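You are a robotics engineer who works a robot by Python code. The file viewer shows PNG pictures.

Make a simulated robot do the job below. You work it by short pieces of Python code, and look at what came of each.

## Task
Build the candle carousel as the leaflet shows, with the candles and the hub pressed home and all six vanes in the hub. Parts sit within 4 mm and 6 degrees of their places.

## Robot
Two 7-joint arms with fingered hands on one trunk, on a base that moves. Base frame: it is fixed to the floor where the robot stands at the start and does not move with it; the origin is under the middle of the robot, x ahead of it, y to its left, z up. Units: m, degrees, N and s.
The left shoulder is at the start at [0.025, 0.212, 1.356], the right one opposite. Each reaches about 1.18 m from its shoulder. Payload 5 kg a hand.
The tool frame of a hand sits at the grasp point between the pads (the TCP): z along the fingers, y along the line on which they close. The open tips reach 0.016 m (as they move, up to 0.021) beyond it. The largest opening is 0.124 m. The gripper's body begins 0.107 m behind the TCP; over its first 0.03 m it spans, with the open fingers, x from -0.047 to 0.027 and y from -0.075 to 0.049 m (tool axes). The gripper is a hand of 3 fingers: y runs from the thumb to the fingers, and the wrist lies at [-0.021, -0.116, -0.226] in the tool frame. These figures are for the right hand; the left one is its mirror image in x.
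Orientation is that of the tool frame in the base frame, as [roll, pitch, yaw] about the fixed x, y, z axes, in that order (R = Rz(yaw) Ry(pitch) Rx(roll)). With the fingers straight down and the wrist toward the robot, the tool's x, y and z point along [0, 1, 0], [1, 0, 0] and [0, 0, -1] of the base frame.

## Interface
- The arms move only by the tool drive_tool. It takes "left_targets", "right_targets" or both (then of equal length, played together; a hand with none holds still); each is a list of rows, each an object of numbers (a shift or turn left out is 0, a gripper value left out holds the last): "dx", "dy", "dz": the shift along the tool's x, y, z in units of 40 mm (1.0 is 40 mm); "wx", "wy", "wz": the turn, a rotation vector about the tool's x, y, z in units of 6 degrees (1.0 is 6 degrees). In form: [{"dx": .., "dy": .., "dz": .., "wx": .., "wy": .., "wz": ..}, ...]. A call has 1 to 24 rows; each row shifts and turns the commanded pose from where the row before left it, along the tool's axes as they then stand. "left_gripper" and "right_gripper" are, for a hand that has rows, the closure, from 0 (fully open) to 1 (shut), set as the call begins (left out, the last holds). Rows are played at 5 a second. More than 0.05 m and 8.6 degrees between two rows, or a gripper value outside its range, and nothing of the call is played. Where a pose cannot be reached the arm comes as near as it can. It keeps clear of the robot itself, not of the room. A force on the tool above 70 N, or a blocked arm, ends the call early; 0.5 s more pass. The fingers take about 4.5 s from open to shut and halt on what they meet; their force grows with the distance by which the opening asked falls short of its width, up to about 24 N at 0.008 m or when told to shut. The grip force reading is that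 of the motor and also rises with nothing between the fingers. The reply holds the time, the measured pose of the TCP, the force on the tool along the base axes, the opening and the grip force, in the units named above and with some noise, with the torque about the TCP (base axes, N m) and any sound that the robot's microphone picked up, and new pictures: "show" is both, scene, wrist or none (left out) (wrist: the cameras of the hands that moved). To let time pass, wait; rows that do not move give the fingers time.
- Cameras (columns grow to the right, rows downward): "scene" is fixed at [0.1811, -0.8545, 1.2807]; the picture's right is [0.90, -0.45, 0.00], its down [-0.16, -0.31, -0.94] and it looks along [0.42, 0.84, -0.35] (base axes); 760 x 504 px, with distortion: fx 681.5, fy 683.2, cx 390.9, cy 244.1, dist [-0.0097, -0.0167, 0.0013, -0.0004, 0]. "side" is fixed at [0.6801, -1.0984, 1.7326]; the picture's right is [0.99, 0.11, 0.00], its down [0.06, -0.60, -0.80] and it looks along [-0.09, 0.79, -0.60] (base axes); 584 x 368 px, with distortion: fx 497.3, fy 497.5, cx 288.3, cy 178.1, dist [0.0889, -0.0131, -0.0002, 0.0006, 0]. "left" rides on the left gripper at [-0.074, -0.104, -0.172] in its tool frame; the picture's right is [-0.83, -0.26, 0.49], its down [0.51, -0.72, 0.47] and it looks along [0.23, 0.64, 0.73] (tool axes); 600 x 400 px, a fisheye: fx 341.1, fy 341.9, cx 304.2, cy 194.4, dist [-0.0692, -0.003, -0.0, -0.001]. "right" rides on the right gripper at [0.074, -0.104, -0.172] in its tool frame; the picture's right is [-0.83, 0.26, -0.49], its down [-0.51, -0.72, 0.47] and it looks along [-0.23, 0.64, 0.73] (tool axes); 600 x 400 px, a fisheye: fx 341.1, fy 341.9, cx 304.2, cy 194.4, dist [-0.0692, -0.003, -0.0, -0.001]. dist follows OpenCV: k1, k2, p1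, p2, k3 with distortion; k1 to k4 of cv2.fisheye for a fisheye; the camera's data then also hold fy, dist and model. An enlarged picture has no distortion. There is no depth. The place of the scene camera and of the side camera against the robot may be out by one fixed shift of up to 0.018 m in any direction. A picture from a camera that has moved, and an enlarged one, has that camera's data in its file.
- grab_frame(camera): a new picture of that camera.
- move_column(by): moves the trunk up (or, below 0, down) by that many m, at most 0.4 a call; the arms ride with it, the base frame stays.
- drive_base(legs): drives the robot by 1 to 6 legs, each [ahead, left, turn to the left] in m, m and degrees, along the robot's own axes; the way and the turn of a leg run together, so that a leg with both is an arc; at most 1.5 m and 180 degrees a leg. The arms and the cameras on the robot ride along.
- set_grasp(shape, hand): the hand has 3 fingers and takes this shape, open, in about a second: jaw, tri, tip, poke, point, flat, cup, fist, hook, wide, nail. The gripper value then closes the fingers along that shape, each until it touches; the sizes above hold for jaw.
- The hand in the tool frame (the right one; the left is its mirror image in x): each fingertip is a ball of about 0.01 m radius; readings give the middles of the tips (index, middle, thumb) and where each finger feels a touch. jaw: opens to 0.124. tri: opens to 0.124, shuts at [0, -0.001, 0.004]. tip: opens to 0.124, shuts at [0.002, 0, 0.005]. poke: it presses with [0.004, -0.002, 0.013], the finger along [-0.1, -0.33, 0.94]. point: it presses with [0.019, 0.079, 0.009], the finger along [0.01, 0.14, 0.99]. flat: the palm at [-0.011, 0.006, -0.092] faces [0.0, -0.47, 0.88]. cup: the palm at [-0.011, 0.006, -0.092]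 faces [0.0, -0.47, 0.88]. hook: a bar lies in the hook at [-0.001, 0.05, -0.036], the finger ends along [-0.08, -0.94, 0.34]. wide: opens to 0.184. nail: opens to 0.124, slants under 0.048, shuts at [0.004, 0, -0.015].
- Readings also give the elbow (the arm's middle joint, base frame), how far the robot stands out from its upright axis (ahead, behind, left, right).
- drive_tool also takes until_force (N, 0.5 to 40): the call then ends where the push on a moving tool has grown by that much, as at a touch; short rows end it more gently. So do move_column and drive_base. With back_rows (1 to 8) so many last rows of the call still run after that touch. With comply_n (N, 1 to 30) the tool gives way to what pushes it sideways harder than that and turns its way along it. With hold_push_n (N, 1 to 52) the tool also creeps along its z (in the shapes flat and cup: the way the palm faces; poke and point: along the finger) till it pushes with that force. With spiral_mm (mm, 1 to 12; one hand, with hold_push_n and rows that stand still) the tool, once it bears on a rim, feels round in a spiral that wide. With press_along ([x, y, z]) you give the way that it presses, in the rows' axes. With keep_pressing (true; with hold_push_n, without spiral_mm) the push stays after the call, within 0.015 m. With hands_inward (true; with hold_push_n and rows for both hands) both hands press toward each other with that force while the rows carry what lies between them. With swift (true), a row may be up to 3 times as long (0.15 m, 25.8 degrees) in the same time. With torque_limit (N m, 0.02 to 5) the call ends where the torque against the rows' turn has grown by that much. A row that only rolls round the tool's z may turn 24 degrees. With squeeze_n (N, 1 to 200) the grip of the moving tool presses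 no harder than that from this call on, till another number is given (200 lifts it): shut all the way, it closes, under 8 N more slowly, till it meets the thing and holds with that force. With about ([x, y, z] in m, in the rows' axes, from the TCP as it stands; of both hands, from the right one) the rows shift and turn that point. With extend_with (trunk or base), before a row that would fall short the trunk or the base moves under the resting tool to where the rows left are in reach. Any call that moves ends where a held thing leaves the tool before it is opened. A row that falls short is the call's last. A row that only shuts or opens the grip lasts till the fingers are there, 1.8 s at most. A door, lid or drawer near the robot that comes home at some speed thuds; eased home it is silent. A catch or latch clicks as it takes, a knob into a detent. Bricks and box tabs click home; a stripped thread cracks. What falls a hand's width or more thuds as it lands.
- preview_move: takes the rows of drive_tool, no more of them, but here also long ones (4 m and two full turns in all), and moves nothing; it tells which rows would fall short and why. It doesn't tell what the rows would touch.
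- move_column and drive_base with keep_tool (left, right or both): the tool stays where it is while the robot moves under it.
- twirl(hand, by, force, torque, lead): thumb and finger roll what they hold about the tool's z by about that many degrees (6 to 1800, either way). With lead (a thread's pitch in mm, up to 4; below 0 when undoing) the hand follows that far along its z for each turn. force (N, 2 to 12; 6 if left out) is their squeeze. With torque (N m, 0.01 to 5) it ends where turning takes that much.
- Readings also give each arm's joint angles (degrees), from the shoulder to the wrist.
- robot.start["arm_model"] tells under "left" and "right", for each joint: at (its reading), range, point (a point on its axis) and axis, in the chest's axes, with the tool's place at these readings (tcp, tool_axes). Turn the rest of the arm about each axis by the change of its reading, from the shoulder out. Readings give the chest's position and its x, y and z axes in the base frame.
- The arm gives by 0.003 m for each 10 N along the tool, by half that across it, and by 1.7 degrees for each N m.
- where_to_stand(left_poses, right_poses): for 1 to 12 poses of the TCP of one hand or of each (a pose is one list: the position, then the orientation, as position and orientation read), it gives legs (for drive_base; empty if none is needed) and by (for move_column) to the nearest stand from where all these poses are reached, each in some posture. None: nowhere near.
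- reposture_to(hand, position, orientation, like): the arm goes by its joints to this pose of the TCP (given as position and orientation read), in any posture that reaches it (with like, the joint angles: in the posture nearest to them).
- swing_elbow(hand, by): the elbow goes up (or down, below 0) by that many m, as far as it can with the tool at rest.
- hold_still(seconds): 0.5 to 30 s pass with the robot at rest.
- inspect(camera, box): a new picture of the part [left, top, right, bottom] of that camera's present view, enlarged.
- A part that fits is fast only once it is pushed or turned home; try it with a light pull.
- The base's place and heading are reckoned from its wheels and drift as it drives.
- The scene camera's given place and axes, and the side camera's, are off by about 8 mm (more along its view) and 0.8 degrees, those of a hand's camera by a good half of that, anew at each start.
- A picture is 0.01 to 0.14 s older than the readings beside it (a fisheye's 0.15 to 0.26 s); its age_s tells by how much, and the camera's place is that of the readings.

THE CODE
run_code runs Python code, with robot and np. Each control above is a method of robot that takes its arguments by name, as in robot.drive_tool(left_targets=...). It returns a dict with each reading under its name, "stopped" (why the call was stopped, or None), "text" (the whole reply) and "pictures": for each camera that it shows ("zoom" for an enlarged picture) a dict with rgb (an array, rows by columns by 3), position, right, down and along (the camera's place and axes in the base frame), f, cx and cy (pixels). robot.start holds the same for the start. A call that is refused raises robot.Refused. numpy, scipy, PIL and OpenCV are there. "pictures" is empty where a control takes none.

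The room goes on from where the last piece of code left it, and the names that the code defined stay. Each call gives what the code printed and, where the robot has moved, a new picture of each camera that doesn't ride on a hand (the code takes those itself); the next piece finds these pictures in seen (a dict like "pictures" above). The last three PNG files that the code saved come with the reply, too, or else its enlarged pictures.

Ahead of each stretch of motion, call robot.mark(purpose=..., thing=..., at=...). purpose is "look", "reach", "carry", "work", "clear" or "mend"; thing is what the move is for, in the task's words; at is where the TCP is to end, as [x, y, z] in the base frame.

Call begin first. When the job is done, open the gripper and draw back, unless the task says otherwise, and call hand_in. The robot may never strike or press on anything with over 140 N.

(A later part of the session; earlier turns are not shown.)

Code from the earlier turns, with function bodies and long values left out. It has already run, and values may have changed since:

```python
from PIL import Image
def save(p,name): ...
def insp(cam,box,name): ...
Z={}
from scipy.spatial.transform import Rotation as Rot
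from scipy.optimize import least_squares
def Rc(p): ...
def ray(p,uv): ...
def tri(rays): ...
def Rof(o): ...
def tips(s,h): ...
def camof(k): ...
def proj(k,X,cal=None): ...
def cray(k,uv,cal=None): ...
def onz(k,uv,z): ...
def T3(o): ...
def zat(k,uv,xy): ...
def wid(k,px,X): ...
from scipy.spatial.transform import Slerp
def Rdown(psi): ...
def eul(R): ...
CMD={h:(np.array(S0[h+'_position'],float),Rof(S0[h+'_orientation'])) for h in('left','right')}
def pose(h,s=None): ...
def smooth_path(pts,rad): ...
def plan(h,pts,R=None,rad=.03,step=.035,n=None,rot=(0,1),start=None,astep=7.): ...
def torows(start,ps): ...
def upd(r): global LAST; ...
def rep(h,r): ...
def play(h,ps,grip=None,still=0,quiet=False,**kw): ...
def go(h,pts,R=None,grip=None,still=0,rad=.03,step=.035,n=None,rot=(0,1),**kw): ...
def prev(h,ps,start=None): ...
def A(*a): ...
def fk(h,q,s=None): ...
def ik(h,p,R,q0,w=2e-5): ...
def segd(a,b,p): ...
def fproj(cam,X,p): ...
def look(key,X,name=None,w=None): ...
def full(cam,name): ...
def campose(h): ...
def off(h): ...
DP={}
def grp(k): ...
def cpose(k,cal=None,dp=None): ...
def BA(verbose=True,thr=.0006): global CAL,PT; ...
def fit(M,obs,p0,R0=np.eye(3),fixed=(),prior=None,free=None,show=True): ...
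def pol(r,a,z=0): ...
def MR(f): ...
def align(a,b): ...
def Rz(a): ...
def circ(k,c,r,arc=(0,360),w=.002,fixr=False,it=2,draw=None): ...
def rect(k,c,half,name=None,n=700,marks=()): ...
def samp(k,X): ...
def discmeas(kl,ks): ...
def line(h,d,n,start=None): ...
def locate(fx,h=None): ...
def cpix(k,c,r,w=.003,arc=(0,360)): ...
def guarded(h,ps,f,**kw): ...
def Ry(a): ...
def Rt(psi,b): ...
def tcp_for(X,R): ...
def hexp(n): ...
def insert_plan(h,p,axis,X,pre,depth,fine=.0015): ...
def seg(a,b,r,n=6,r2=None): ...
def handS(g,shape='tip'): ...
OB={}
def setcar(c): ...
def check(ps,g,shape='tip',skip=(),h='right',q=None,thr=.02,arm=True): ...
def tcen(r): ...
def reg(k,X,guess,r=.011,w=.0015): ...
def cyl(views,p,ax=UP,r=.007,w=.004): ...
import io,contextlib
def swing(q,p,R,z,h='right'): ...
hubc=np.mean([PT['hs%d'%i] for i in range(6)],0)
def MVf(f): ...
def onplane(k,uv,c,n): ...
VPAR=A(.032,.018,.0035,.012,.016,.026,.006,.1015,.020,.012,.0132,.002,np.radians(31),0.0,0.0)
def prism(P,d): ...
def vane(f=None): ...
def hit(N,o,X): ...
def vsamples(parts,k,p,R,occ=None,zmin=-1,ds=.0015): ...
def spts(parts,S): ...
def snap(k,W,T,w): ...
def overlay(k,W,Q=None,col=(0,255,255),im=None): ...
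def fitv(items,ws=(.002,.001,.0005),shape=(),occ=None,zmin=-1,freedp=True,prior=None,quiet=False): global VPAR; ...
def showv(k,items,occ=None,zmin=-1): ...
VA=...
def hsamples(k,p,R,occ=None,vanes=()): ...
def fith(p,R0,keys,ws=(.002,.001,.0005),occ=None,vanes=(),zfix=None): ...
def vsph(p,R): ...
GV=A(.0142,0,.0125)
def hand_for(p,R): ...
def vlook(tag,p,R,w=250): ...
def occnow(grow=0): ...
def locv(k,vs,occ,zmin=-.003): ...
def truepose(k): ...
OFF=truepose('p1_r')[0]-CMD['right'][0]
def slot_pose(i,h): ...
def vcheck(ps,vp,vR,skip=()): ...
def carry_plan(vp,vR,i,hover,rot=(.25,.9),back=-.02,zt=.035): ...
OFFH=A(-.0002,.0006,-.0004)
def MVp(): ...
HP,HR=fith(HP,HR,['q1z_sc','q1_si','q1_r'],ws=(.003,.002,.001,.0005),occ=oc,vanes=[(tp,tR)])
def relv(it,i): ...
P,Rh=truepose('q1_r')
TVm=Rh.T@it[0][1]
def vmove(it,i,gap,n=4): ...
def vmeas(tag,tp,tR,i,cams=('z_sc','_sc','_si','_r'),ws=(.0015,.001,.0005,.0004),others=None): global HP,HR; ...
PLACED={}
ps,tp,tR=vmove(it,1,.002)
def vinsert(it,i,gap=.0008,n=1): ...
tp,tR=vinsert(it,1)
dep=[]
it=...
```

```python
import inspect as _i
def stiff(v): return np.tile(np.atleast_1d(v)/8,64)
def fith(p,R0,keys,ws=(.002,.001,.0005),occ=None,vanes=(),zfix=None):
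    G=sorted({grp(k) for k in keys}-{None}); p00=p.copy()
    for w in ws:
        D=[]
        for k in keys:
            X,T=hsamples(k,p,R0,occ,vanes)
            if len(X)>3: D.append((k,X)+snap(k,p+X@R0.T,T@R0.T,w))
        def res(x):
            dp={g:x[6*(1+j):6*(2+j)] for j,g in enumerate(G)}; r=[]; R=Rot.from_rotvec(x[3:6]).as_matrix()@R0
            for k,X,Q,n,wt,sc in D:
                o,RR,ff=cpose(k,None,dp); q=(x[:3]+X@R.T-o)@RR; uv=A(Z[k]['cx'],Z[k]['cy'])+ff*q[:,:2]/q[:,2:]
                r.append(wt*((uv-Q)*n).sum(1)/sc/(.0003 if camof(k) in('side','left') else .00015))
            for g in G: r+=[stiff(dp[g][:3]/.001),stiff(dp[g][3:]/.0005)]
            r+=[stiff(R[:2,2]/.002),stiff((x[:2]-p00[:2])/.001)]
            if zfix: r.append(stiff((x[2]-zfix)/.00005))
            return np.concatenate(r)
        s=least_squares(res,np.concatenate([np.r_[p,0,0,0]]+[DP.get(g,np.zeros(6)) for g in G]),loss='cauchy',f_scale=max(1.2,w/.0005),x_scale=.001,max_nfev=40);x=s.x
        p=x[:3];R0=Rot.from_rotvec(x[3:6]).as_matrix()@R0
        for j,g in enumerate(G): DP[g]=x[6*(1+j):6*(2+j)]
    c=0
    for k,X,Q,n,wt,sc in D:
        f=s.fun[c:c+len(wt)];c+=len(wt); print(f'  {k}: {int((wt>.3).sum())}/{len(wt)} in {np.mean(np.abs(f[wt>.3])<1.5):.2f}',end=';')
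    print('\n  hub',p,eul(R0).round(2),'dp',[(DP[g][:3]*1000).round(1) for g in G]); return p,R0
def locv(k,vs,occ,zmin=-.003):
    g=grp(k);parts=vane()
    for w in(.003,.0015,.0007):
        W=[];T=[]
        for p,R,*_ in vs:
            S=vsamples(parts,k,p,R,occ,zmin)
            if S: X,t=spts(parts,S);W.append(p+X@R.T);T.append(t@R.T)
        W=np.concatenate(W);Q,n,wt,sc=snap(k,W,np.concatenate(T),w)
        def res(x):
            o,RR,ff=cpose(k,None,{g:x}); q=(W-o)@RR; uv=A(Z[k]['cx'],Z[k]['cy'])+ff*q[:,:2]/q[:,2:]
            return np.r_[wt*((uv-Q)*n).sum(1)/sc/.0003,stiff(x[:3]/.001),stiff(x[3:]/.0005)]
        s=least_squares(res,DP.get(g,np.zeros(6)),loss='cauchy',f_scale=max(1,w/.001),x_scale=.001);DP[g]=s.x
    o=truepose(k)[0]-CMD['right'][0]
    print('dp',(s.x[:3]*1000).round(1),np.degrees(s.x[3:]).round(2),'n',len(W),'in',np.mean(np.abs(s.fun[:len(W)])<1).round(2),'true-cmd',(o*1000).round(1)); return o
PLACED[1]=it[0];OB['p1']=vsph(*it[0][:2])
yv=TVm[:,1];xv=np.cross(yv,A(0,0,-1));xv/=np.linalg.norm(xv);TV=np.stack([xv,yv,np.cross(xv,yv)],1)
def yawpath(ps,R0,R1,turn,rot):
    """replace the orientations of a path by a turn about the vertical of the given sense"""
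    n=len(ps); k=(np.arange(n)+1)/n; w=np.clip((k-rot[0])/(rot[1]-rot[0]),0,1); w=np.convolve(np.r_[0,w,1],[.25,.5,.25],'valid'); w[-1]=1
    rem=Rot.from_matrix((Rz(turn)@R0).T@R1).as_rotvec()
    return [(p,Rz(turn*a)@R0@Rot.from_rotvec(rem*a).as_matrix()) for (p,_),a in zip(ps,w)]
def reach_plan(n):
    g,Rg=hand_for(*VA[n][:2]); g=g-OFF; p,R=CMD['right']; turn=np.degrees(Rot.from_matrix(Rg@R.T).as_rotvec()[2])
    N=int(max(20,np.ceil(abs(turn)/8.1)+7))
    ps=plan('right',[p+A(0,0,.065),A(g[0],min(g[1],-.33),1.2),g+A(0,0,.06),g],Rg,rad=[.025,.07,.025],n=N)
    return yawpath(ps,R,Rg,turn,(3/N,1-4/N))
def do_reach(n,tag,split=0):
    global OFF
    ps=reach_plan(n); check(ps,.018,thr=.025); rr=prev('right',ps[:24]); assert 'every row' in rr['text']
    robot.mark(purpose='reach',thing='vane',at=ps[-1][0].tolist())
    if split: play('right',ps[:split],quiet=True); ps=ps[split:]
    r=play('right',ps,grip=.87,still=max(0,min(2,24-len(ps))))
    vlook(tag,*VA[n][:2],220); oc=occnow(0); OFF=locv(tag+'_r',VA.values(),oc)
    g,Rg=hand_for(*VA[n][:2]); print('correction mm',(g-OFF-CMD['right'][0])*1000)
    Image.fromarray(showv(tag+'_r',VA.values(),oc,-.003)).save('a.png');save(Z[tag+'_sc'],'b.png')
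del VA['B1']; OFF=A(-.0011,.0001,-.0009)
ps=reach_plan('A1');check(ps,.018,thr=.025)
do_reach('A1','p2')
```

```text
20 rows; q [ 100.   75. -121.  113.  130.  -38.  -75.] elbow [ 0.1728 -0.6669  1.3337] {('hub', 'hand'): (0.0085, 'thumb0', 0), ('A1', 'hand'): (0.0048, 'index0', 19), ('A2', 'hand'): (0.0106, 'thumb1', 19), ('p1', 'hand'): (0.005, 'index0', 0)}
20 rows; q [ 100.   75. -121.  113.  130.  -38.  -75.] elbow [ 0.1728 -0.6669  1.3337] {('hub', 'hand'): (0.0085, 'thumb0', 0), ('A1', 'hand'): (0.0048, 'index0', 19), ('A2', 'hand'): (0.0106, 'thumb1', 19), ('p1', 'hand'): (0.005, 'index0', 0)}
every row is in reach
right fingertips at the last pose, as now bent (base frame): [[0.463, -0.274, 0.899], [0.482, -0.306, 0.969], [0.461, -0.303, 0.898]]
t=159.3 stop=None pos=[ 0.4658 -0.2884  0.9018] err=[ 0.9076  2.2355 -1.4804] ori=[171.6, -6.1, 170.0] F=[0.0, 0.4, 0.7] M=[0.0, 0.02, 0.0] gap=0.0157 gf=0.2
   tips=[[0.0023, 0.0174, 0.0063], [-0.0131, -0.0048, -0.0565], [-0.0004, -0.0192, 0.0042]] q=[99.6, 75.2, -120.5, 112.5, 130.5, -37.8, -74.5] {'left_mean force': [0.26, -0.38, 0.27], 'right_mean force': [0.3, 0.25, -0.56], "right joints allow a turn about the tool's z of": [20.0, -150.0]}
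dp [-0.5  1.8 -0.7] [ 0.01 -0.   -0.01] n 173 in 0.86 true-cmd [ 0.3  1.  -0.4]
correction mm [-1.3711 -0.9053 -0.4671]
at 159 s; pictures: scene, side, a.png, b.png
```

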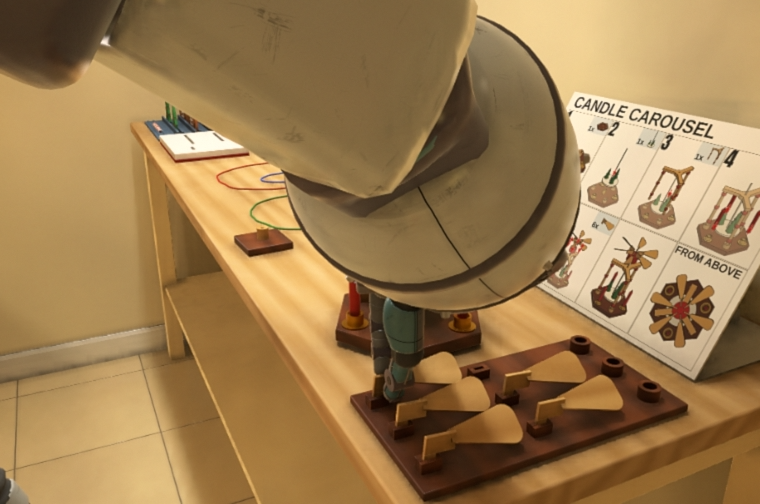

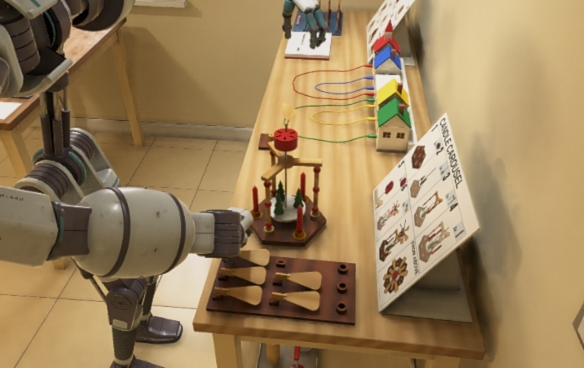

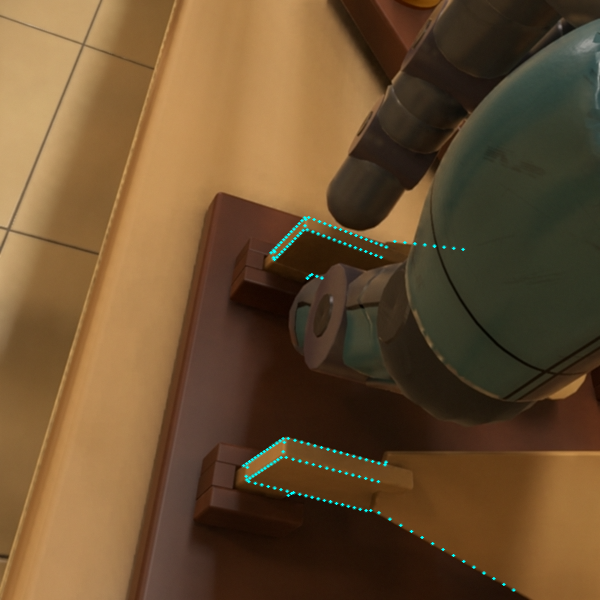

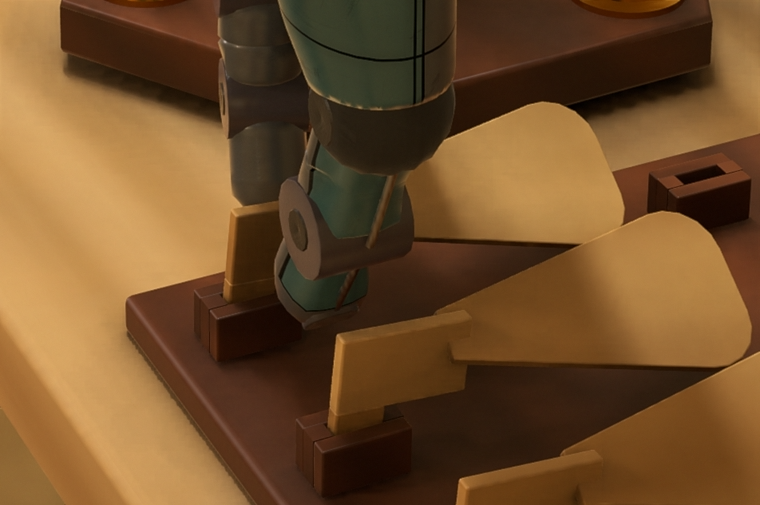

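```python
def do_close(n):
    g,Rg=hand_for(*VA[n][:2]); r=go('right',[g-OFF],n=1,grip=1,still=3,squeeze_n=10)
    if r['right_grip_force']<8: r=play('right',[],grip=1,still=2)
    assert r['right_touch'][0] and r['right_touch'][2]
    OB.pop(n); return VA.pop(n)[:2]
def carry_plan(vp,vR,i,hover,back=-.02,zt=.035):
    tp,tR=slot_pose(i,VPAR[4]+hover); p,R=CMD['right']; Q=tR@vR.T; tg=tp+Q@(p+OFF-vp)-OFFH; turn=np.degrees(Rot.from_matrix(Q).as_rotvec()[2])
    N=int(max(20,np.ceil(abs(turn)/8.3)+5))
    ps=plan('right',[p+A(.001,0,.04),A(p[0],p[1]+back,tg[2]+zt),tg+A(0,0,zt),tg],Q@R,rad=[.015,.08,.025],n=N)
    a=3 if N>22 else 4
    return yawpath(ps,R,Q@R,turn,(a/N,1-(2 if N>22 else 3)/N)),tp,tR
vp,vR=do_close('A1')
look('p2h_si',HP,'c.png');HP,HR=fith(HP,HR,['p2h_si'],vanes=list(PLACED.values()),zfix=1.1341)
OFFH=A(-.0001,.0008,-.0002)
ps,tp,tR=carry_plan(vp,vR,2,.005)
check(ps,.004,thr=.025);c=vcheck(ps,vp,vR);rr=prev('right',ps[:24]);prev('right',ps[1::2]+[(ps[-1][0]-A(0,0,.02),ps[-1][1])])
print(max(np.linalg.norm([x['wx'],x['wy'],x['wz']])*6 for x in torows(CMD['right'],ps)))
```

```text
t=160.6 stop=None pos=[ 0.4626 -0.2901  0.9023] err=[-0.9214  1.4407 -0.5133] ori=[171.6, -6.1, 170.0] F=[0.0, -0.7, -0.3] M=[0.01, 0.02, -0.02] gap=0.0001 gf=10.6
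   tips=[[0.004, 0.0093, 0.0048], [-0.0137, -0.0046, -0.061], [0.0002, -0.0101, 0.0032]] q=[99.5, 75.4, -120.4, 112.6, 130.3, -37.8, -74.7] {'left_mean force': [-0.07, -0.01, 0.02], 'right_mean force': [0.49, -0.05, 0.1], 'right_touch': [[0.0021, 0.0022, 0.0037], None, [0.0028, -0.0024, 0.0038]], "right joints allow a turn about the tool's z of": [20.0, -150.0]}
p2h_si full px [286. 134.] pred [293.1 190.5]
  p2h_si: 256/256 in 0.99;
  hub [ 0.5706 -0.1303  1.1341] [-0.11  0.06 30.61] dp []
24 rows; q [ 124.   23. -115.  102.  121. -114. -159.] elbow [ 0.4492 -0.3726  1.5107] {('hub', 'hand'): (0.021, 'thumb0', 23), ('A2', 'hand'): (0.0175, 'thumb1', 0), ('p1', 'hand'): (0.008, 'thumb0', 23)}
vane clearance {'A2': (0.0215, 1), 'car': (0.0199, 7), 'hub': (0.0025, 23), 'p1': (0.0104, 23)}
every row is in reach
right fingertips at the last pose, as now bent (base frame): [[0.544, -0.125, 1.166], [0.544, -0.095, 1.229], [0.553, -0.107, 1.165]]
every row is in reach
right fingertips at the last pose, as now bent (base frame): [[0.544, -0.125, 1.146], [0.544, -0.095, 1.209], [0.553, -0.107, 1.145]]
7.986915648934824
at 161 s; pictures: scene, side, c.png
```

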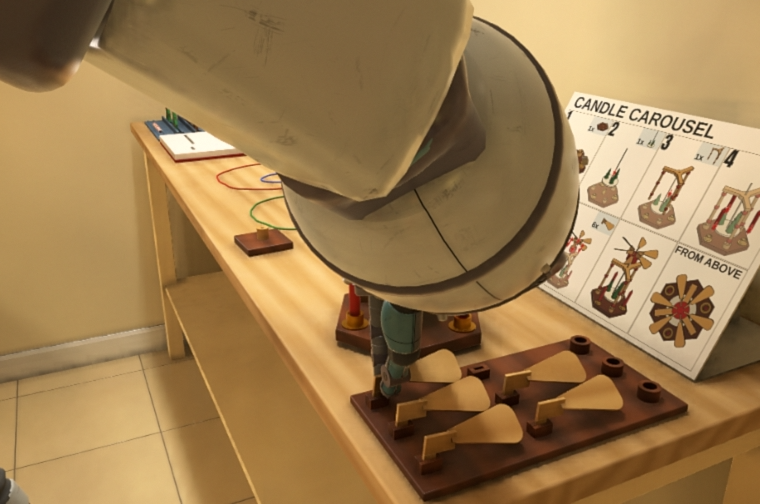

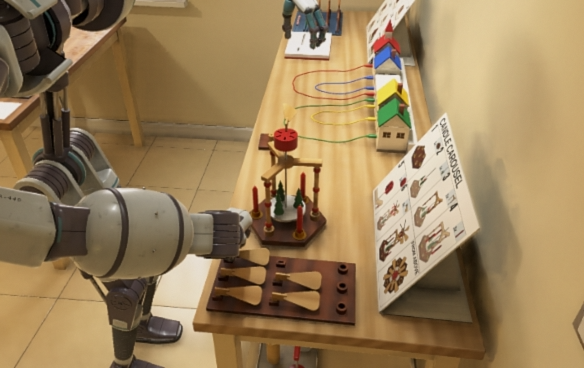

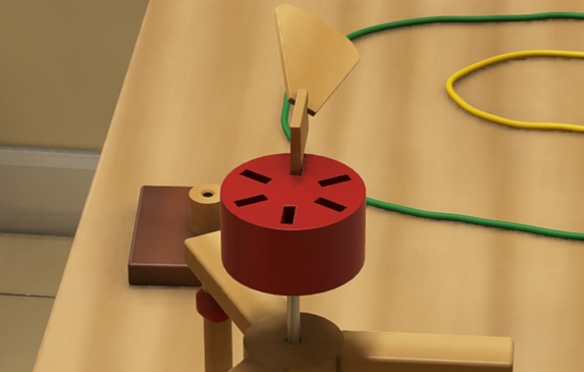

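```python
def dense(ps):
    out=[];a=CMD['right']
    for b in ps:
        sl=Slerp([0,1],Rot.from_matrix([a[1],b[1]]))
        out+=[(a[0]+(b[0]-a[0])*t,sl(t).as_matrix()) for t in(.25,.5,.75,1)];a=b
    return out
def do_carry(vp,vR,i,tag,back=-.02,hover=.005,zt=.035):
    ps,tp,tR=carry_plan(vp,vR,i,hover,back,zt)
    check(dense(ps),.004,thr=.025,arm=False);c=vcheck(dense(ps)[:-8],vp,vR);rr=prev('right',ps[:24])
    assert all(v[0]>.009 for v in c.values()) and 'every row' in rr['text']
    robot.mark(purpose='carry',thing='vane',at=(ps[-1][0]-A(0,0,hover+.014)).tolist())
    r=play('right',ps,still=max(0,min(4,24-len(ps))))
    if len(ps)>21: r=robot.hold_still(seconds=.5);upd(r)
    return vmeas(tag,tp,tR,i,ws=(.003,.002,.0015,.001,.0005,.0004))
it,d=do_carry(vp,vR,2,'q5',back=-.04)
```

```text
96 rows; q [ 100.   75. -120.  113.  130.  -38.  -75.] elbow [ 0.1733 -0.6668  1.3326] {('hub', 'hand'): (0.021, 'thumb0', 95), ('A2', 'hand'): (0.0157, 'thumb1', 0), ('p1', 'hand'): (0.008, 'thumb0', 95)}
vane clearance {'A2': (0.0214, 7), 'car': (0.029, 30), 'p1': (0.0129, 87), 'hub': (0.0191, 87)}
every row is in reach
right fingertips at the last pose, as now bent (base frame): [[0.544, -0.125, 1.166], [0.544, -0.095, 1.229], [0.553, -0.107, 1.165]]
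t=165.9 stop=None pos=[ 0.5476 -0.1141  1.1712] err=[0.1235 1.7879 0.0938] ori=[171.9, -1.3, -38.5] F=[0.2, -0.5, 0.1] M=[0.05, 0.05, 0.02] gap=0.0001 gf=9.9
   tips=[[0.004, 0.0093, 0.0048], [-0.0131, -0.0027, -0.0711], [0.0012, -0.01, 0.0025]] q=[126.3, 22.1, -118.4, 101.6, 122.8, -111.7, -160.8] {'right_touch': [[0.0039, 0.0019, 0.0052], None, [0.0016, -0.0026, 0.0037]], "right joints allow a turn about the tool's z of": [170.0, -10.0]}
  q5z_sc: 151/151 in 0.97;  q5_si: 218/220 in 0.96;  q5_r: 187/187 in 0.89;
  hub [ 0.5707 -0.1302  1.1342] [-0.26  0.1  30.59] dp [array([-1.7,  1. ,  0.4])]
  q5z_sc: 103/109 in 0.55;  q5_sc: 151/152 in 0.54;  q5_si: 118/118 in 0.91;  q5_r: 64/72 in 0.56;
  vane [ 0.5609 -0.124   1.1568] [  3.62   1.85 151.17]
  dp []
tab tip vs slot (radial, tangential, up) mm [-0.6   0.5   6.96] roll pitch yaw [3.62 1.85 0.58]
at 166 s; pictures: scene, side, a.png, b.png, c.png
```

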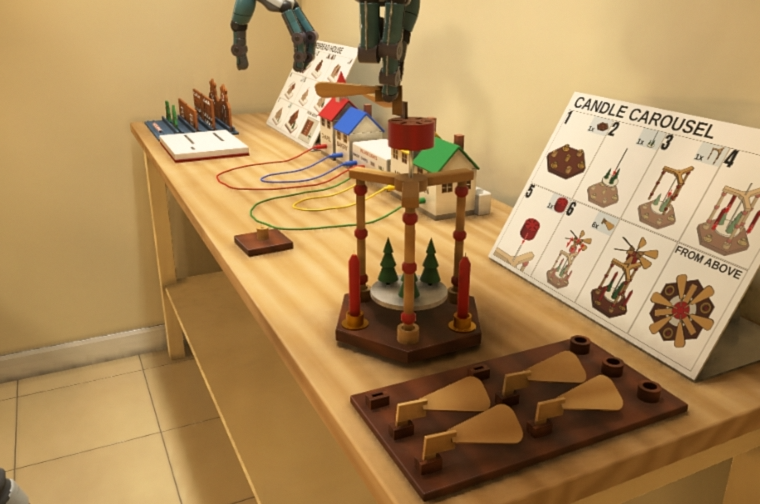

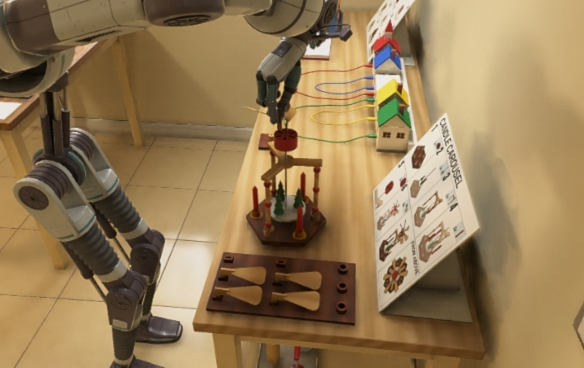

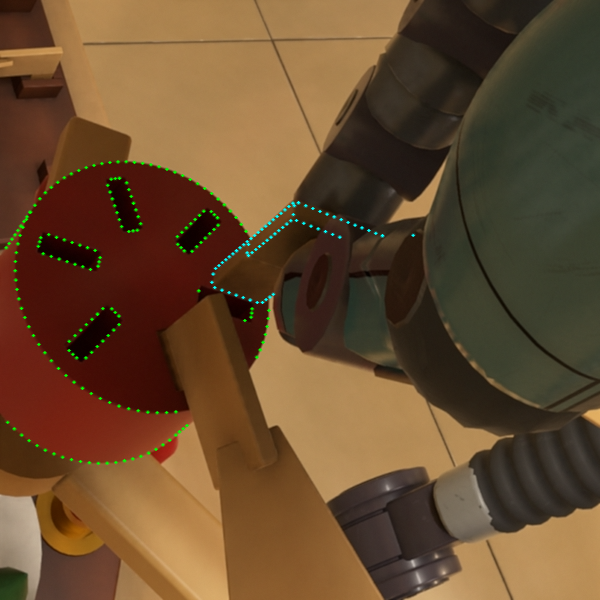

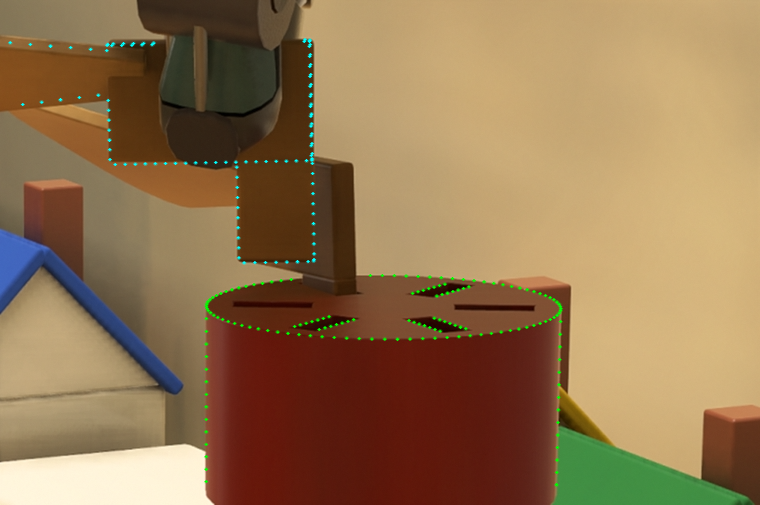

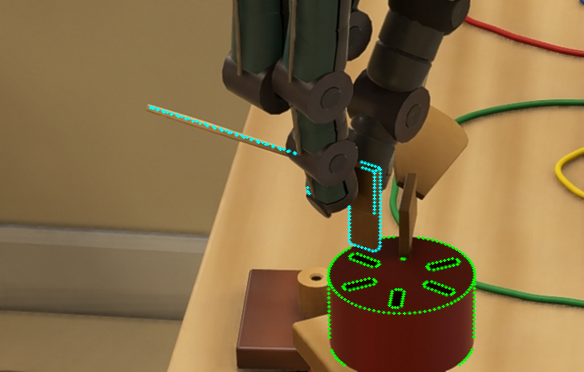

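```python
def vane(f=None):
    L,H,t,w,h,xr,wr,xe,we,rc,zb,tb,ro,ci,cu=VPAR if f is None else f
    e=A(0,np.cos(ro),np.sin(ro)); n=A(0,-e[2],e[1]); a=np.radians(np.linspace(102.5,0,7))
    half=[(xr,wr)]+[(xe-rc+rc*np.cos(x),we-rc+rc*np.sin(x)) for x in a]; P=half+[(x,-y) for x,y in half[::-1]]
    return [prism(np.array([(0,0,0),(L,0,0),(L,0,H),(0,0,H)]),A(0,t,0)),prism(np.array([(0,0,0),(w,0,0),(w,0,-h),(0,0,-h)]),A(0,t,0)),prism(np.array([A(x,0,zb)+y*e for x,y in P]),n*tb)]
OTH=[]
def vsamples(parts,k,p,R,occ=None,zmin=-1,ds=.0015):
    ow=cpose(k)[0]; o=R.T@(ow-p); S=[]; high=p[2]>1
    for j,(V,N,E) in enumerate(parts):
        fr=N[:,:3]@o>N[:,3]
        if j==2 and high and camof(k)=='right' and occ is not None: continue
        for a,b,f1,f2 in E:
            sil=fr[f1]^fr[f2]; both=fr[f1] and fr[f2]
            if j==2:
                if not((f1==0 and (sil or both)) or (f1==1 and sil and high)): continue
            else:
                if not(sil or both): continue
                if both:
                    d=o-V[a];d/=np.linalg.norm(d)
                    if min(N[f1,:3]@d,N[f2,:3]@d)<.25 or camof(k)=='side': continue
            if j==1 and V[a][2]>-1e-6 and V[b][2]>-1e-6: continue
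            l=np.linalg.norm(V[a]-V[b]); m=int(l/(ds*(2 if j==2 else .7 if j==1 else 1)))
            if l<.003: continue
            for t in (np.arange(max(m,1))+.5)/max(m,1): S.append((j,a,b,t,sil))
    X=np.array([parts[j][0][a]*(1-t)+parts[j][0][b]*t for j,a,b,t,_ in S]); J=np.array([s[0] for s in S]); ok=X[:,2]>zmin
    ok&=~((J==0)&(np.abs(X[:,2])<1e-6)&(X[:,0]<.0125))
    for j,(V,N,E) in enumerate(parts):
        h,t0=hit(N,o,X); ok&=~(h&(J!=j)&((t0<1.0005)|(J==2)|(j==2)))
    W=p+X@R.T
    for vp,vR,*_ in OTH:
        if np.linalg.norm(vp-p)<.004: continue
        for V,N,E in parts:
            N=N.copy();N[:,3]+=.0008; h,t0=hit(N,vR.T@(ow-vp),(W-vp)@vR); ok&=~(h&((t0<1)|(J==2)))
    if occ is not None:
        d=W-ow; l=np.linalg.norm(d,axis=1); d/=l[:,None]; c=occ[:,:3]-ow; t=np.minimum(d@c.T,l[:,None]); ok&=~((np.linalg.norm(c[None]-t[...,None]*d[:,None],axis=2)<occ[:,3])).any(1)
    uv=proj(k,W); Hh,Ww=Z[k]['rgb'].shape[:2]; ok&=(uv[:,0]>6)&(uv[:,1]>6)&(uv[:,0]<Ww-6)&(uv[:,1]<Hh-6)
    return [s for s,g in zip(S,ok) if g]
VPAR[11]=.0022;VPAR[10]=.0129
oc=occnow(0)
p1=[PLACED[1][0],PLACED[1][1],['p2h_si']]
OTH=[p1]
its=[it[0]]+[[v[0],v[1],v[2]] for v in VA.values()]
fitv(its,occ=oc,freedp=False,ws=(.001,.0007,.0005),shape=[6,7,8,9,10,11,12],quiet=True);print(VPAR*1000)
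fitv(list(VA.values()),zmin=-.003,ws=(.0005,),freedp=False)
it=fitv([its[0]],occ=oc,freedp=False,ws=(.001,.0005,.0004));relv(it,2)
def showall(tag,it,cs=('_r','z_sc','_si')):
    oc=occnow(0)
    for c,nm in zip(cs,('a.png','b.png','c.png')):
        k=tag+c;Image.fromarray(overlay(k,HP+hsamples(k,HP,HR,oc,it+OTH)[0]@HR.T,col=(0,255,0),im=showv(k,it,oc,HP[2]-it[0][0][2]))).save(nm)
showall('q5',it,('_r','z_sc','_sc'))
```

```text
[ 31.4609  18.1391   3.8023  11.6853  15.5527  26.       5.2081 101.5086  19.3133  11.6639  12.5362   1.1999 547.1808   0.       0.    ]
  v2_sc: 105/105 in 0.92;  vA2_sc: 105/105 in 0.94;  vA2_si: 78/78 in 0.86;  v2_sc: 103/103 in 0.77;  vA3_sc: 102/102 in 0.85;  vA3_si: 79/79 in 0.96;  v2_sc: 104/104 in 0.87;  vB2_sc: 104/104 in 0.87;  vB2_si: 71/71 in 0.99;  v_r23: 86/86 in 0.86;  v2_sc: 102/102 in 0.72;  vB3_sc: 102/102 in 0.83;  vB3_si: 71/71 in 1.00;  v_r23: 64/64 in 0.94;
  vane [ 0.4458 -0.3443  0.8875] [ 0.61  4.81 -0.71]
  vane [ 0.4452 -0.4004  0.8876] [ 0.8   4.64 -0.78]
  vane [ 0.5705 -0.3459  0.8879] [ 1.    4.94 -0.26]
  vane [ 0.5699 -0.4018  0.8878] [ 0.56  4.74 -0.76]
  dp []
  q5z_sc: 89/92 in 0.88;  q5_sc: 142/153 in 0.89;  q5_si: 107/107 in 0.94;  q5_r: 76/79 in 0.75;
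  vane [ 0.5609 -0.124   1.1567] [  1.95   0.67 152.09]
  dp []
tab tip vs slot (radial, tangential, up) mm [-0.36  0.12  6.91] roll pitch yaw [1.95 0.67 1.5 ]
at 166 s; pictures: a.png, b.png, c.png
```

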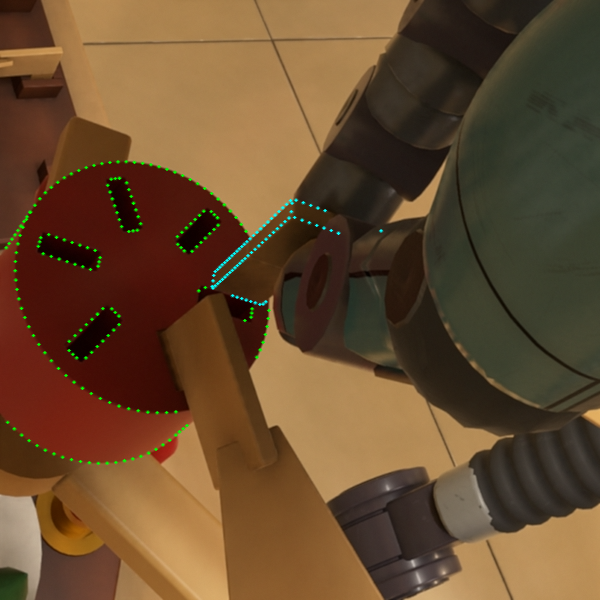

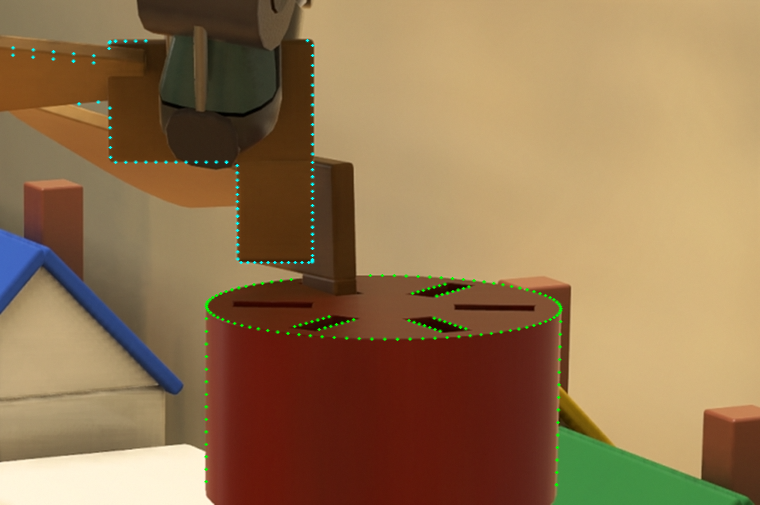

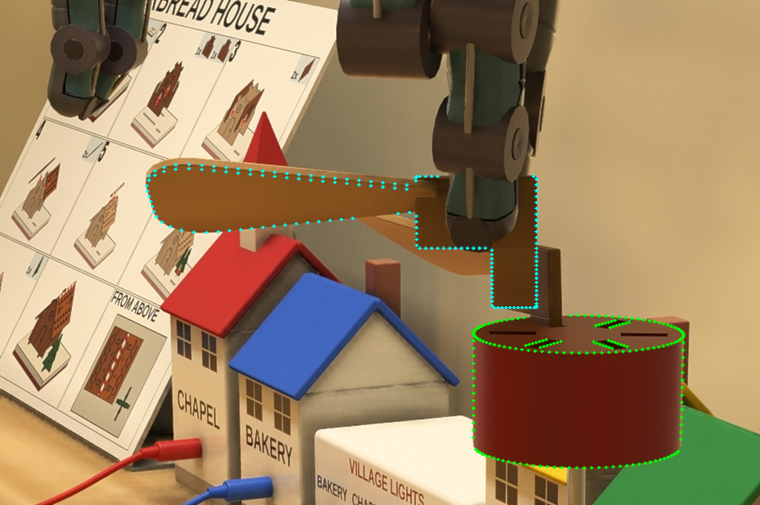

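```python
VPAR[[6,7,8,9,10,11,12]]=[.006,.1015,.02,.012,.013,.0027,np.radians(30.5)]
fitv(list(VA.values()),zmin=-.003,ws=(.001,.0005,),freedp=False,shape=[6,7,8,10,12],quiet=True);print(VPAR*1000)
it=fitv([[it[0][0],Rz(151.5)@Rot.from_euler('x',1,degrees=True).as_matrix(),it[0][2]]],occ=oc,freedp=False,ws=(.001,.0007,.0005),shape=[11]);relv(it,2)
fitv(list(VA.values()),zmin=-.003,ws=(.0005,),freedp=False,shape=[6,7,8,10,12]);print(VPAR*1000)
it=fitv(it,occ=oc,freedp=False,ws=(.0007,.0005,.0004));relv(it,2)
showall('q5',it,('_r','_si','_sc'))
```

```text
[ 31.4609  18.1391   3.8023  11.6853  15.5527  26.       4.6286 101.3227  18.9529  12.      12.1261   2.7    540.3579   0.       0.    ]
  q5z_sc: 86/93 in 0.85;  q5_sc: 131/153 in 0.72;  q5_si: 104/104 in 0.89;  q5_r: 75/78 in 0.67;
  vane [ 0.5609 -0.1241  1.1567] [  2.14   0.48 151.18]
  dp []
tab tip vs slot (radial, tangential, up) mm [-0.3   0.16  6.93] roll pitch yaw [2.14 0.48 0.59]
  v2_sc: 107/108 in 0.96;  vA2_sc: 107/108 in 0.97;  vA2_si: 79/79 in 0.92;  v2_sc: 105/105 in 0.79;  vA3_sc: 104/104 in 0.86;  vA3_si: 79/79 in 0.95;  v2_sc: 105/105 in 0.97;  vB2_sc: 105/105 in 0.84;  vB2_si: 73/73 in 0.97;  v_r23: 90/90 in 0.82;  v2_sc: 103/105 in 0.70;  vB3_sc: 104/105 in 0.73;  vB3_si: 72/72 in 0.99;  v_r23: 79/79 in 0.96;
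  vane [ 0.4458 -0.3444  0.8875] [ 0.53  4.47 -0.78]
  vane [ 0.4453 -0.4003  0.8875] [ 0.72  4.28 -0.98]
  vane [ 0.5705 -0.3459  0.8878] [ 0.84  4.44 -0.59]
  vane [ 0.57   -0.4018  0.8878] [ 0.59  4.04 -1.38]
  dp []
[ 31.4609  18.1391   3.8023  11.6853  15.5527  26.       4.997  101.2986  19.1215  12.      12.3415   1.6958 569.811    0.       0.    ]
  q5z_sc: 85/91 in 0.93;  q5_sc: 129/151 in 0.78;  q5_si: 104/104 in 0.94;  q5_r: 73/78 in 0.59;
  vane [ 0.5608 -0.1242  1.1567] [  1.2    0.87 150.56]
  dp []
tab tip vs slot (radial, tangential, up) mm [-0.37 -0.06  6.9 ] roll pitch yaw [ 1.2   0.87 -0.04]
at 166 s; pictures: a.png, b.png, c.png
```

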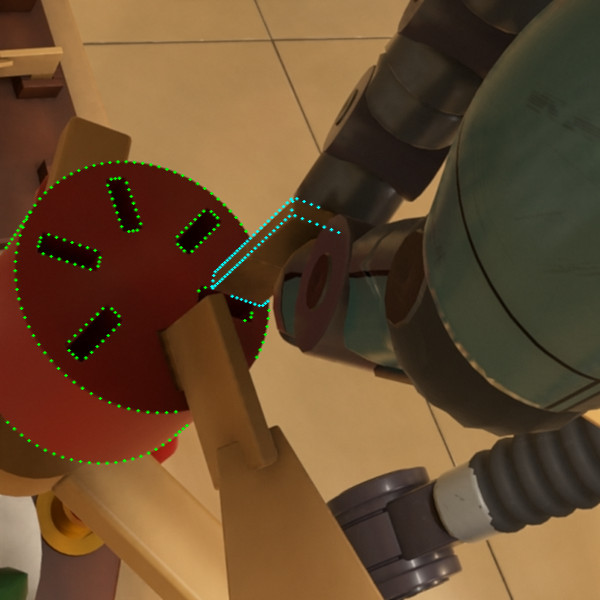

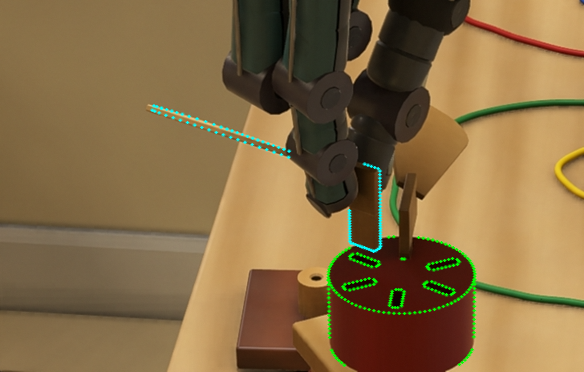

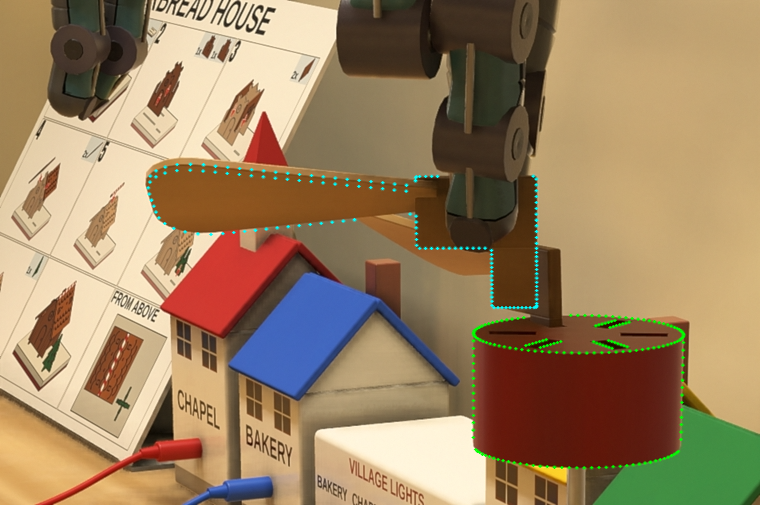

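```python
def vane(f=None):
    L,H,t,w,h,xr,wr,xe,we,rc,zb,tb,ro,ci,cu=VPAR if f is None else f
    e=A(0,np.cos(ro),np.sin(ro)); n=A(0,-e[2],e[1]); a=np.radians(np.linspace(102.5,0,7))
    half=[(xr,wr)]+[(xe-rc+rc*np.cos(x),we-rc+rc*np.sin(x)) for x in a]; P=half+[(x,-y) for x,y in half[::-1]]
    return [prism(np.array([(0,0,0),(L,0,0),(L,0,H),(0,0,H)]),A(0,t,0)),prism(np.array([(0,0,0),(w,0,0),(w,0,-h),(0,0,-h)]),A(0,t,0)),prism(np.array([A(x,0,zb)+y*e for x,y in P]),-n*tb)]
VPAR[[6,7,8,9,10,11,12]]=[.006,.1015,.02,.012,.013,.0022,np.radians(30.5)]
fitv(list(VA.values()),zmin=-.003,ws=(.001,.0005,),freedp=False,shape=[6,7,8,10,12],quiet=True);print(VPAR*1000)
it=fitv([[it[0][0],Rz(151.5)@Rot.from_euler('x',1,degrees=True).as_matrix(),it[0][2]]],occ=oc,freedp=False,ws=(.001,.0007,.0005),shape=[11]);relv(it,2)
fitv(list(VA.values()),zmin=-.003,ws=(.0005,),freedp=False,shape=[6,7,8,10,12]);print(VPAR*1000)
it=fitv(it,occ=oc,freedp=False,ws=(.0007,.0005,.0004));relv(it,2)
showall('q5',it,('_r','_si','_sc'))
```

```text
[ 31.4609  18.1391   3.8023  11.6853  15.5527  26.       5.9837 101.3257  19.9428  12.      13.4631   2.2    546.4248   0.       0.    ]
  q5z_sc: 84/85 in 0.86;  q5_sc: 128/128 in 0.78;  q5_si: 126/126 in 0.77;  q5_r: 76/79 in 0.76;
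  vane [ 0.561  -0.1239  1.1566] [  3.58   0.86 151.41]
  dp []
tab tip vs slot (radial, tangential, up) mm [-0.38  0.41  6.89] roll pitch yaw [3.58 0.86 0.82]
  v2_sc: 138/138 in 0.97;  vA2_sc: 132/133 in 0.99;  vA2_si: 103/103 in 0.94;  v2_sc: 137/137 in 0.97;  vA3_sc: 129/129 in 0.95;  vA3_si: 103/103 in 0.95;  v2_sc: 136/137 in 0.97;  vB2_sc: 137/137 in 0.88;  vB2_si: 103/103 in 0.99;  v_r23: 120/121 in 0.97;  v2_sc: 135/137 in 0.93;  vB3_sc: 136/137 in 0.89;  vB3_si: 103/103 in 0.98;  v_r23: 97/97 in 0.97;
  vane [ 0.4459 -0.3443  0.8875] [ 0.66  4.5  -0.95]
  vane [ 0.4453 -0.4002  0.8875] [ 0.72  4.53 -0.94]
  vane [ 0.5705 -0.3458  0.8879] [ 0.94  4.64 -0.79]
  vane [ 0.5699 -0.4018  0.8879] [ 0.61  4.65 -0.8 ]
  dp []
[ 31.4609  18.1391   3.8023  11.6853  15.5527  26.       5.9594 101.3339  19.9543  12.      13.6566   1.3625 544.2885   0.       0.    ]
  q5z_sc: 85/86 in 0.84;  q5_sc: 129/129 in 0.78;  q5_si: 125/126 in 0.83;  q5_r: 76/79 in 0.74;
  vane [ 0.5609 -0.1239  1.1567] [  3.58   1.06 151.29]
  dp []
tab tip vs slot (radial, tangential, up) mm [-0.41  0.42  6.91] roll pitch yaw [3.58 1.06 0.7 ]
at 166 s; pictures: a.png, b.png, c.png
```

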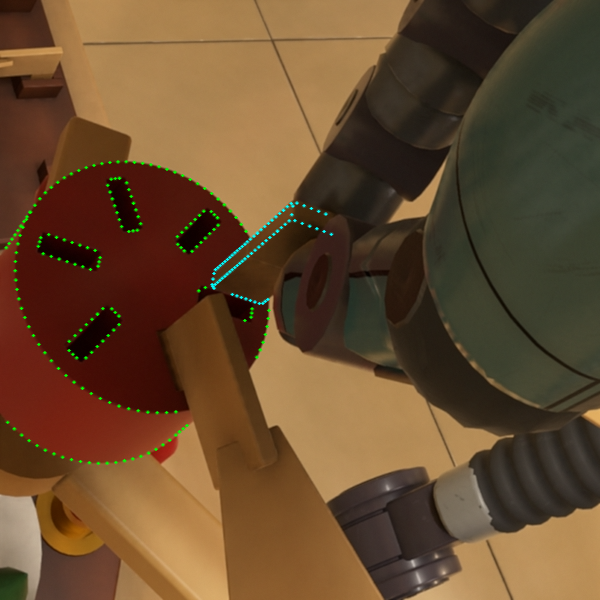

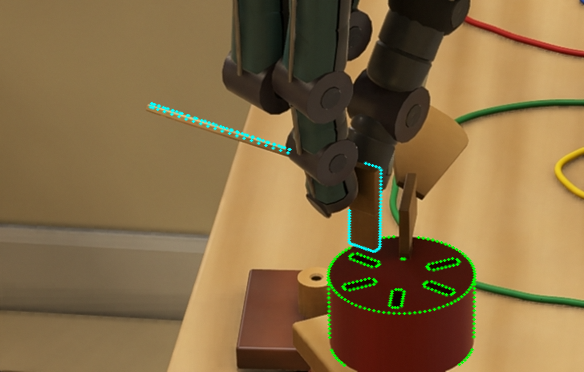

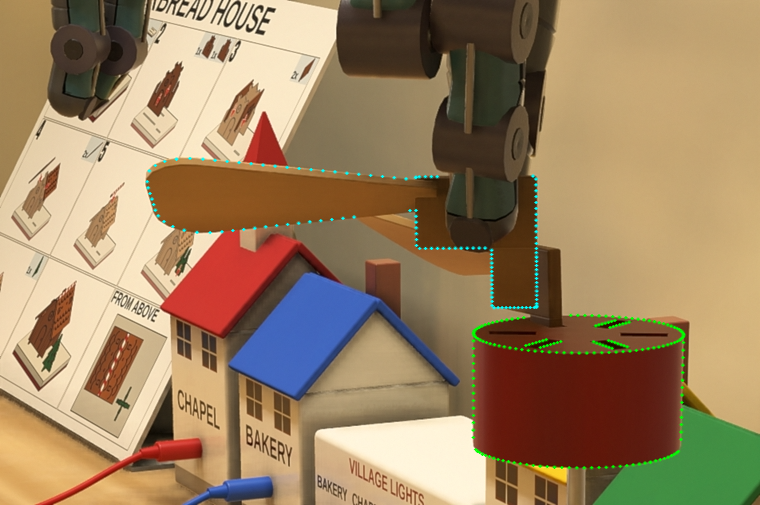

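```python
VPAR[[10,11]]=[.0131,.0025]
fitv(list(VA.values()),zmin=-.003,ws=(.0005,),freedp=False,shape=[10,12],quiet=True);print(VPAR*1000)
it=fitv([[it[0][0],Rz(151.3)@Rot.from_euler('xy',[2,.8],degrees=True).as_matrix(),it[0][2]]],occ=oc,freedp=False,ws=(.0007,.0005,.0004));relv(it,2)
P,Rh=truepose('q5_r');print('vane in tool',Rh.T@(it[0][0]+it[0][1]@GV-P),(Rh.T@it[0][1])[:,1],(P-CMD['right'][0])*1000)
def vmeas(tag,tp,tR,i,cams=('z_sc','_sc','_si','_r'),ws=(.0015,.001,.0005,.0004)):
    global HP,HR,OTH
    OTH=[v for j,v in PLACED.items() if j!=i]
    vlook(tag,tp,tR,170)
    with contextlib.redirect_stdout(io.StringIO()): look(tag+'z_sc',HP+A(0,0,.008),None,100)
    oc=occnow(0)
    HP,HR=fith(HP,HR,[tag+c for c in cams if c!='_sc'],ws=(.003,.002,.001,.0005),occ=oc,vanes=[(tp,tR)]+OTH,zfix=1.1341)
    it=fitv([[tp,tR,[tag+c for c in cams]]],occ=oc,freedp=False,ws=ws,zmin=HP[2]-tp[2]+.0005 if tp[2]-HP[2]<VPAR[4]-.002 else -1);d=relv(it,i)
    showall(tag,it); return it,d
ps,tp,tR=vmove(it,2,.0015,3)
r=play('right',ps,still=3)
it,d=vmeas('q6',tp,tR,2)
```

```text
[ 31.4609  18.1391   3.8023  11.6853  15.5527  26.       5.9594 101.3339  19.9543  12.      13.4123   2.5    548.5315   0.       0.    ]
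  q5z_sc: 84/85 in 0.88;  q5_sc: 128/128 in 0.90;  q5_si: 126/127 in 0.82;  q5_r: 75/78 in 0.73;
  vane [ 0.5609 -0.124   1.1567] [  1.93   0.67 152.27]
  dp []
tab tip vs slot (radial, tangential, up) mm [-0.35  0.13  6.91] roll pitch yaw [1.93 0.67 1.68]
vane in tool [0.0022 0.001  0.0034] [0.1905 0.9755 0.1103] [0.0889 1.5446 1.0601]
t=167.8 stop=None pos=[ 0.5478 -0.1153  1.165 ] err=[ 0.5778  1.1265 -0.8484] ori=[173.7, -0.4, -40.2] F=[0.3, -0.6, 0.7] M=[-0.02, 0.01, -0.01] gap=0.0001 gf=9.6
   tips=[[0.004, 0.0093, 0.0048], [-0.0131, -0.0027, -0.0711], [0.0012, -0.01, 0.0025]] q=[125.7, 23.4, -117.8, 102.0, 122.9, -110.1, -160.0] {'left_mean force': [-0.24, -0.2, -0.27], 'right_mean force': [0.05, 0.13, -0.21], 'right_touch': [[0.0031, 0.0016, 0.0047], None, [0.0025, -0.0022, 0.0038]], "right joints allow a turn about the tool's z of": [160.0, -10.0]}
  q6z_sc: 146/146 in 0.97;  q6_si: 215/215 in 0.95;  q6_r: 184/184 in 0.95;
  hub [ 0.5707 -0.1301  1.1341] [-0.27  0.12 30.74] dp [array([-1.3,  0.3,  0.7])]
  q6z_sc: 81/86 in 0.89;  q6_sc: 123/129 in 0.92;  q6_si: 123/126 in 0.95;  q6_r: 68/72 in 0.62;
  vane [ 0.5602 -0.1239  1.1504] [ -0.09  -0.04 151.32]
  dp []
tab tip vs slot (radial, tangential, up) mm [ 0.54 -0.28  0.7 ] roll pitch yaw [-0.09 -0.04  0.58]
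at 168 s; pictures: scene, side, a.png, b.png, c.png
```

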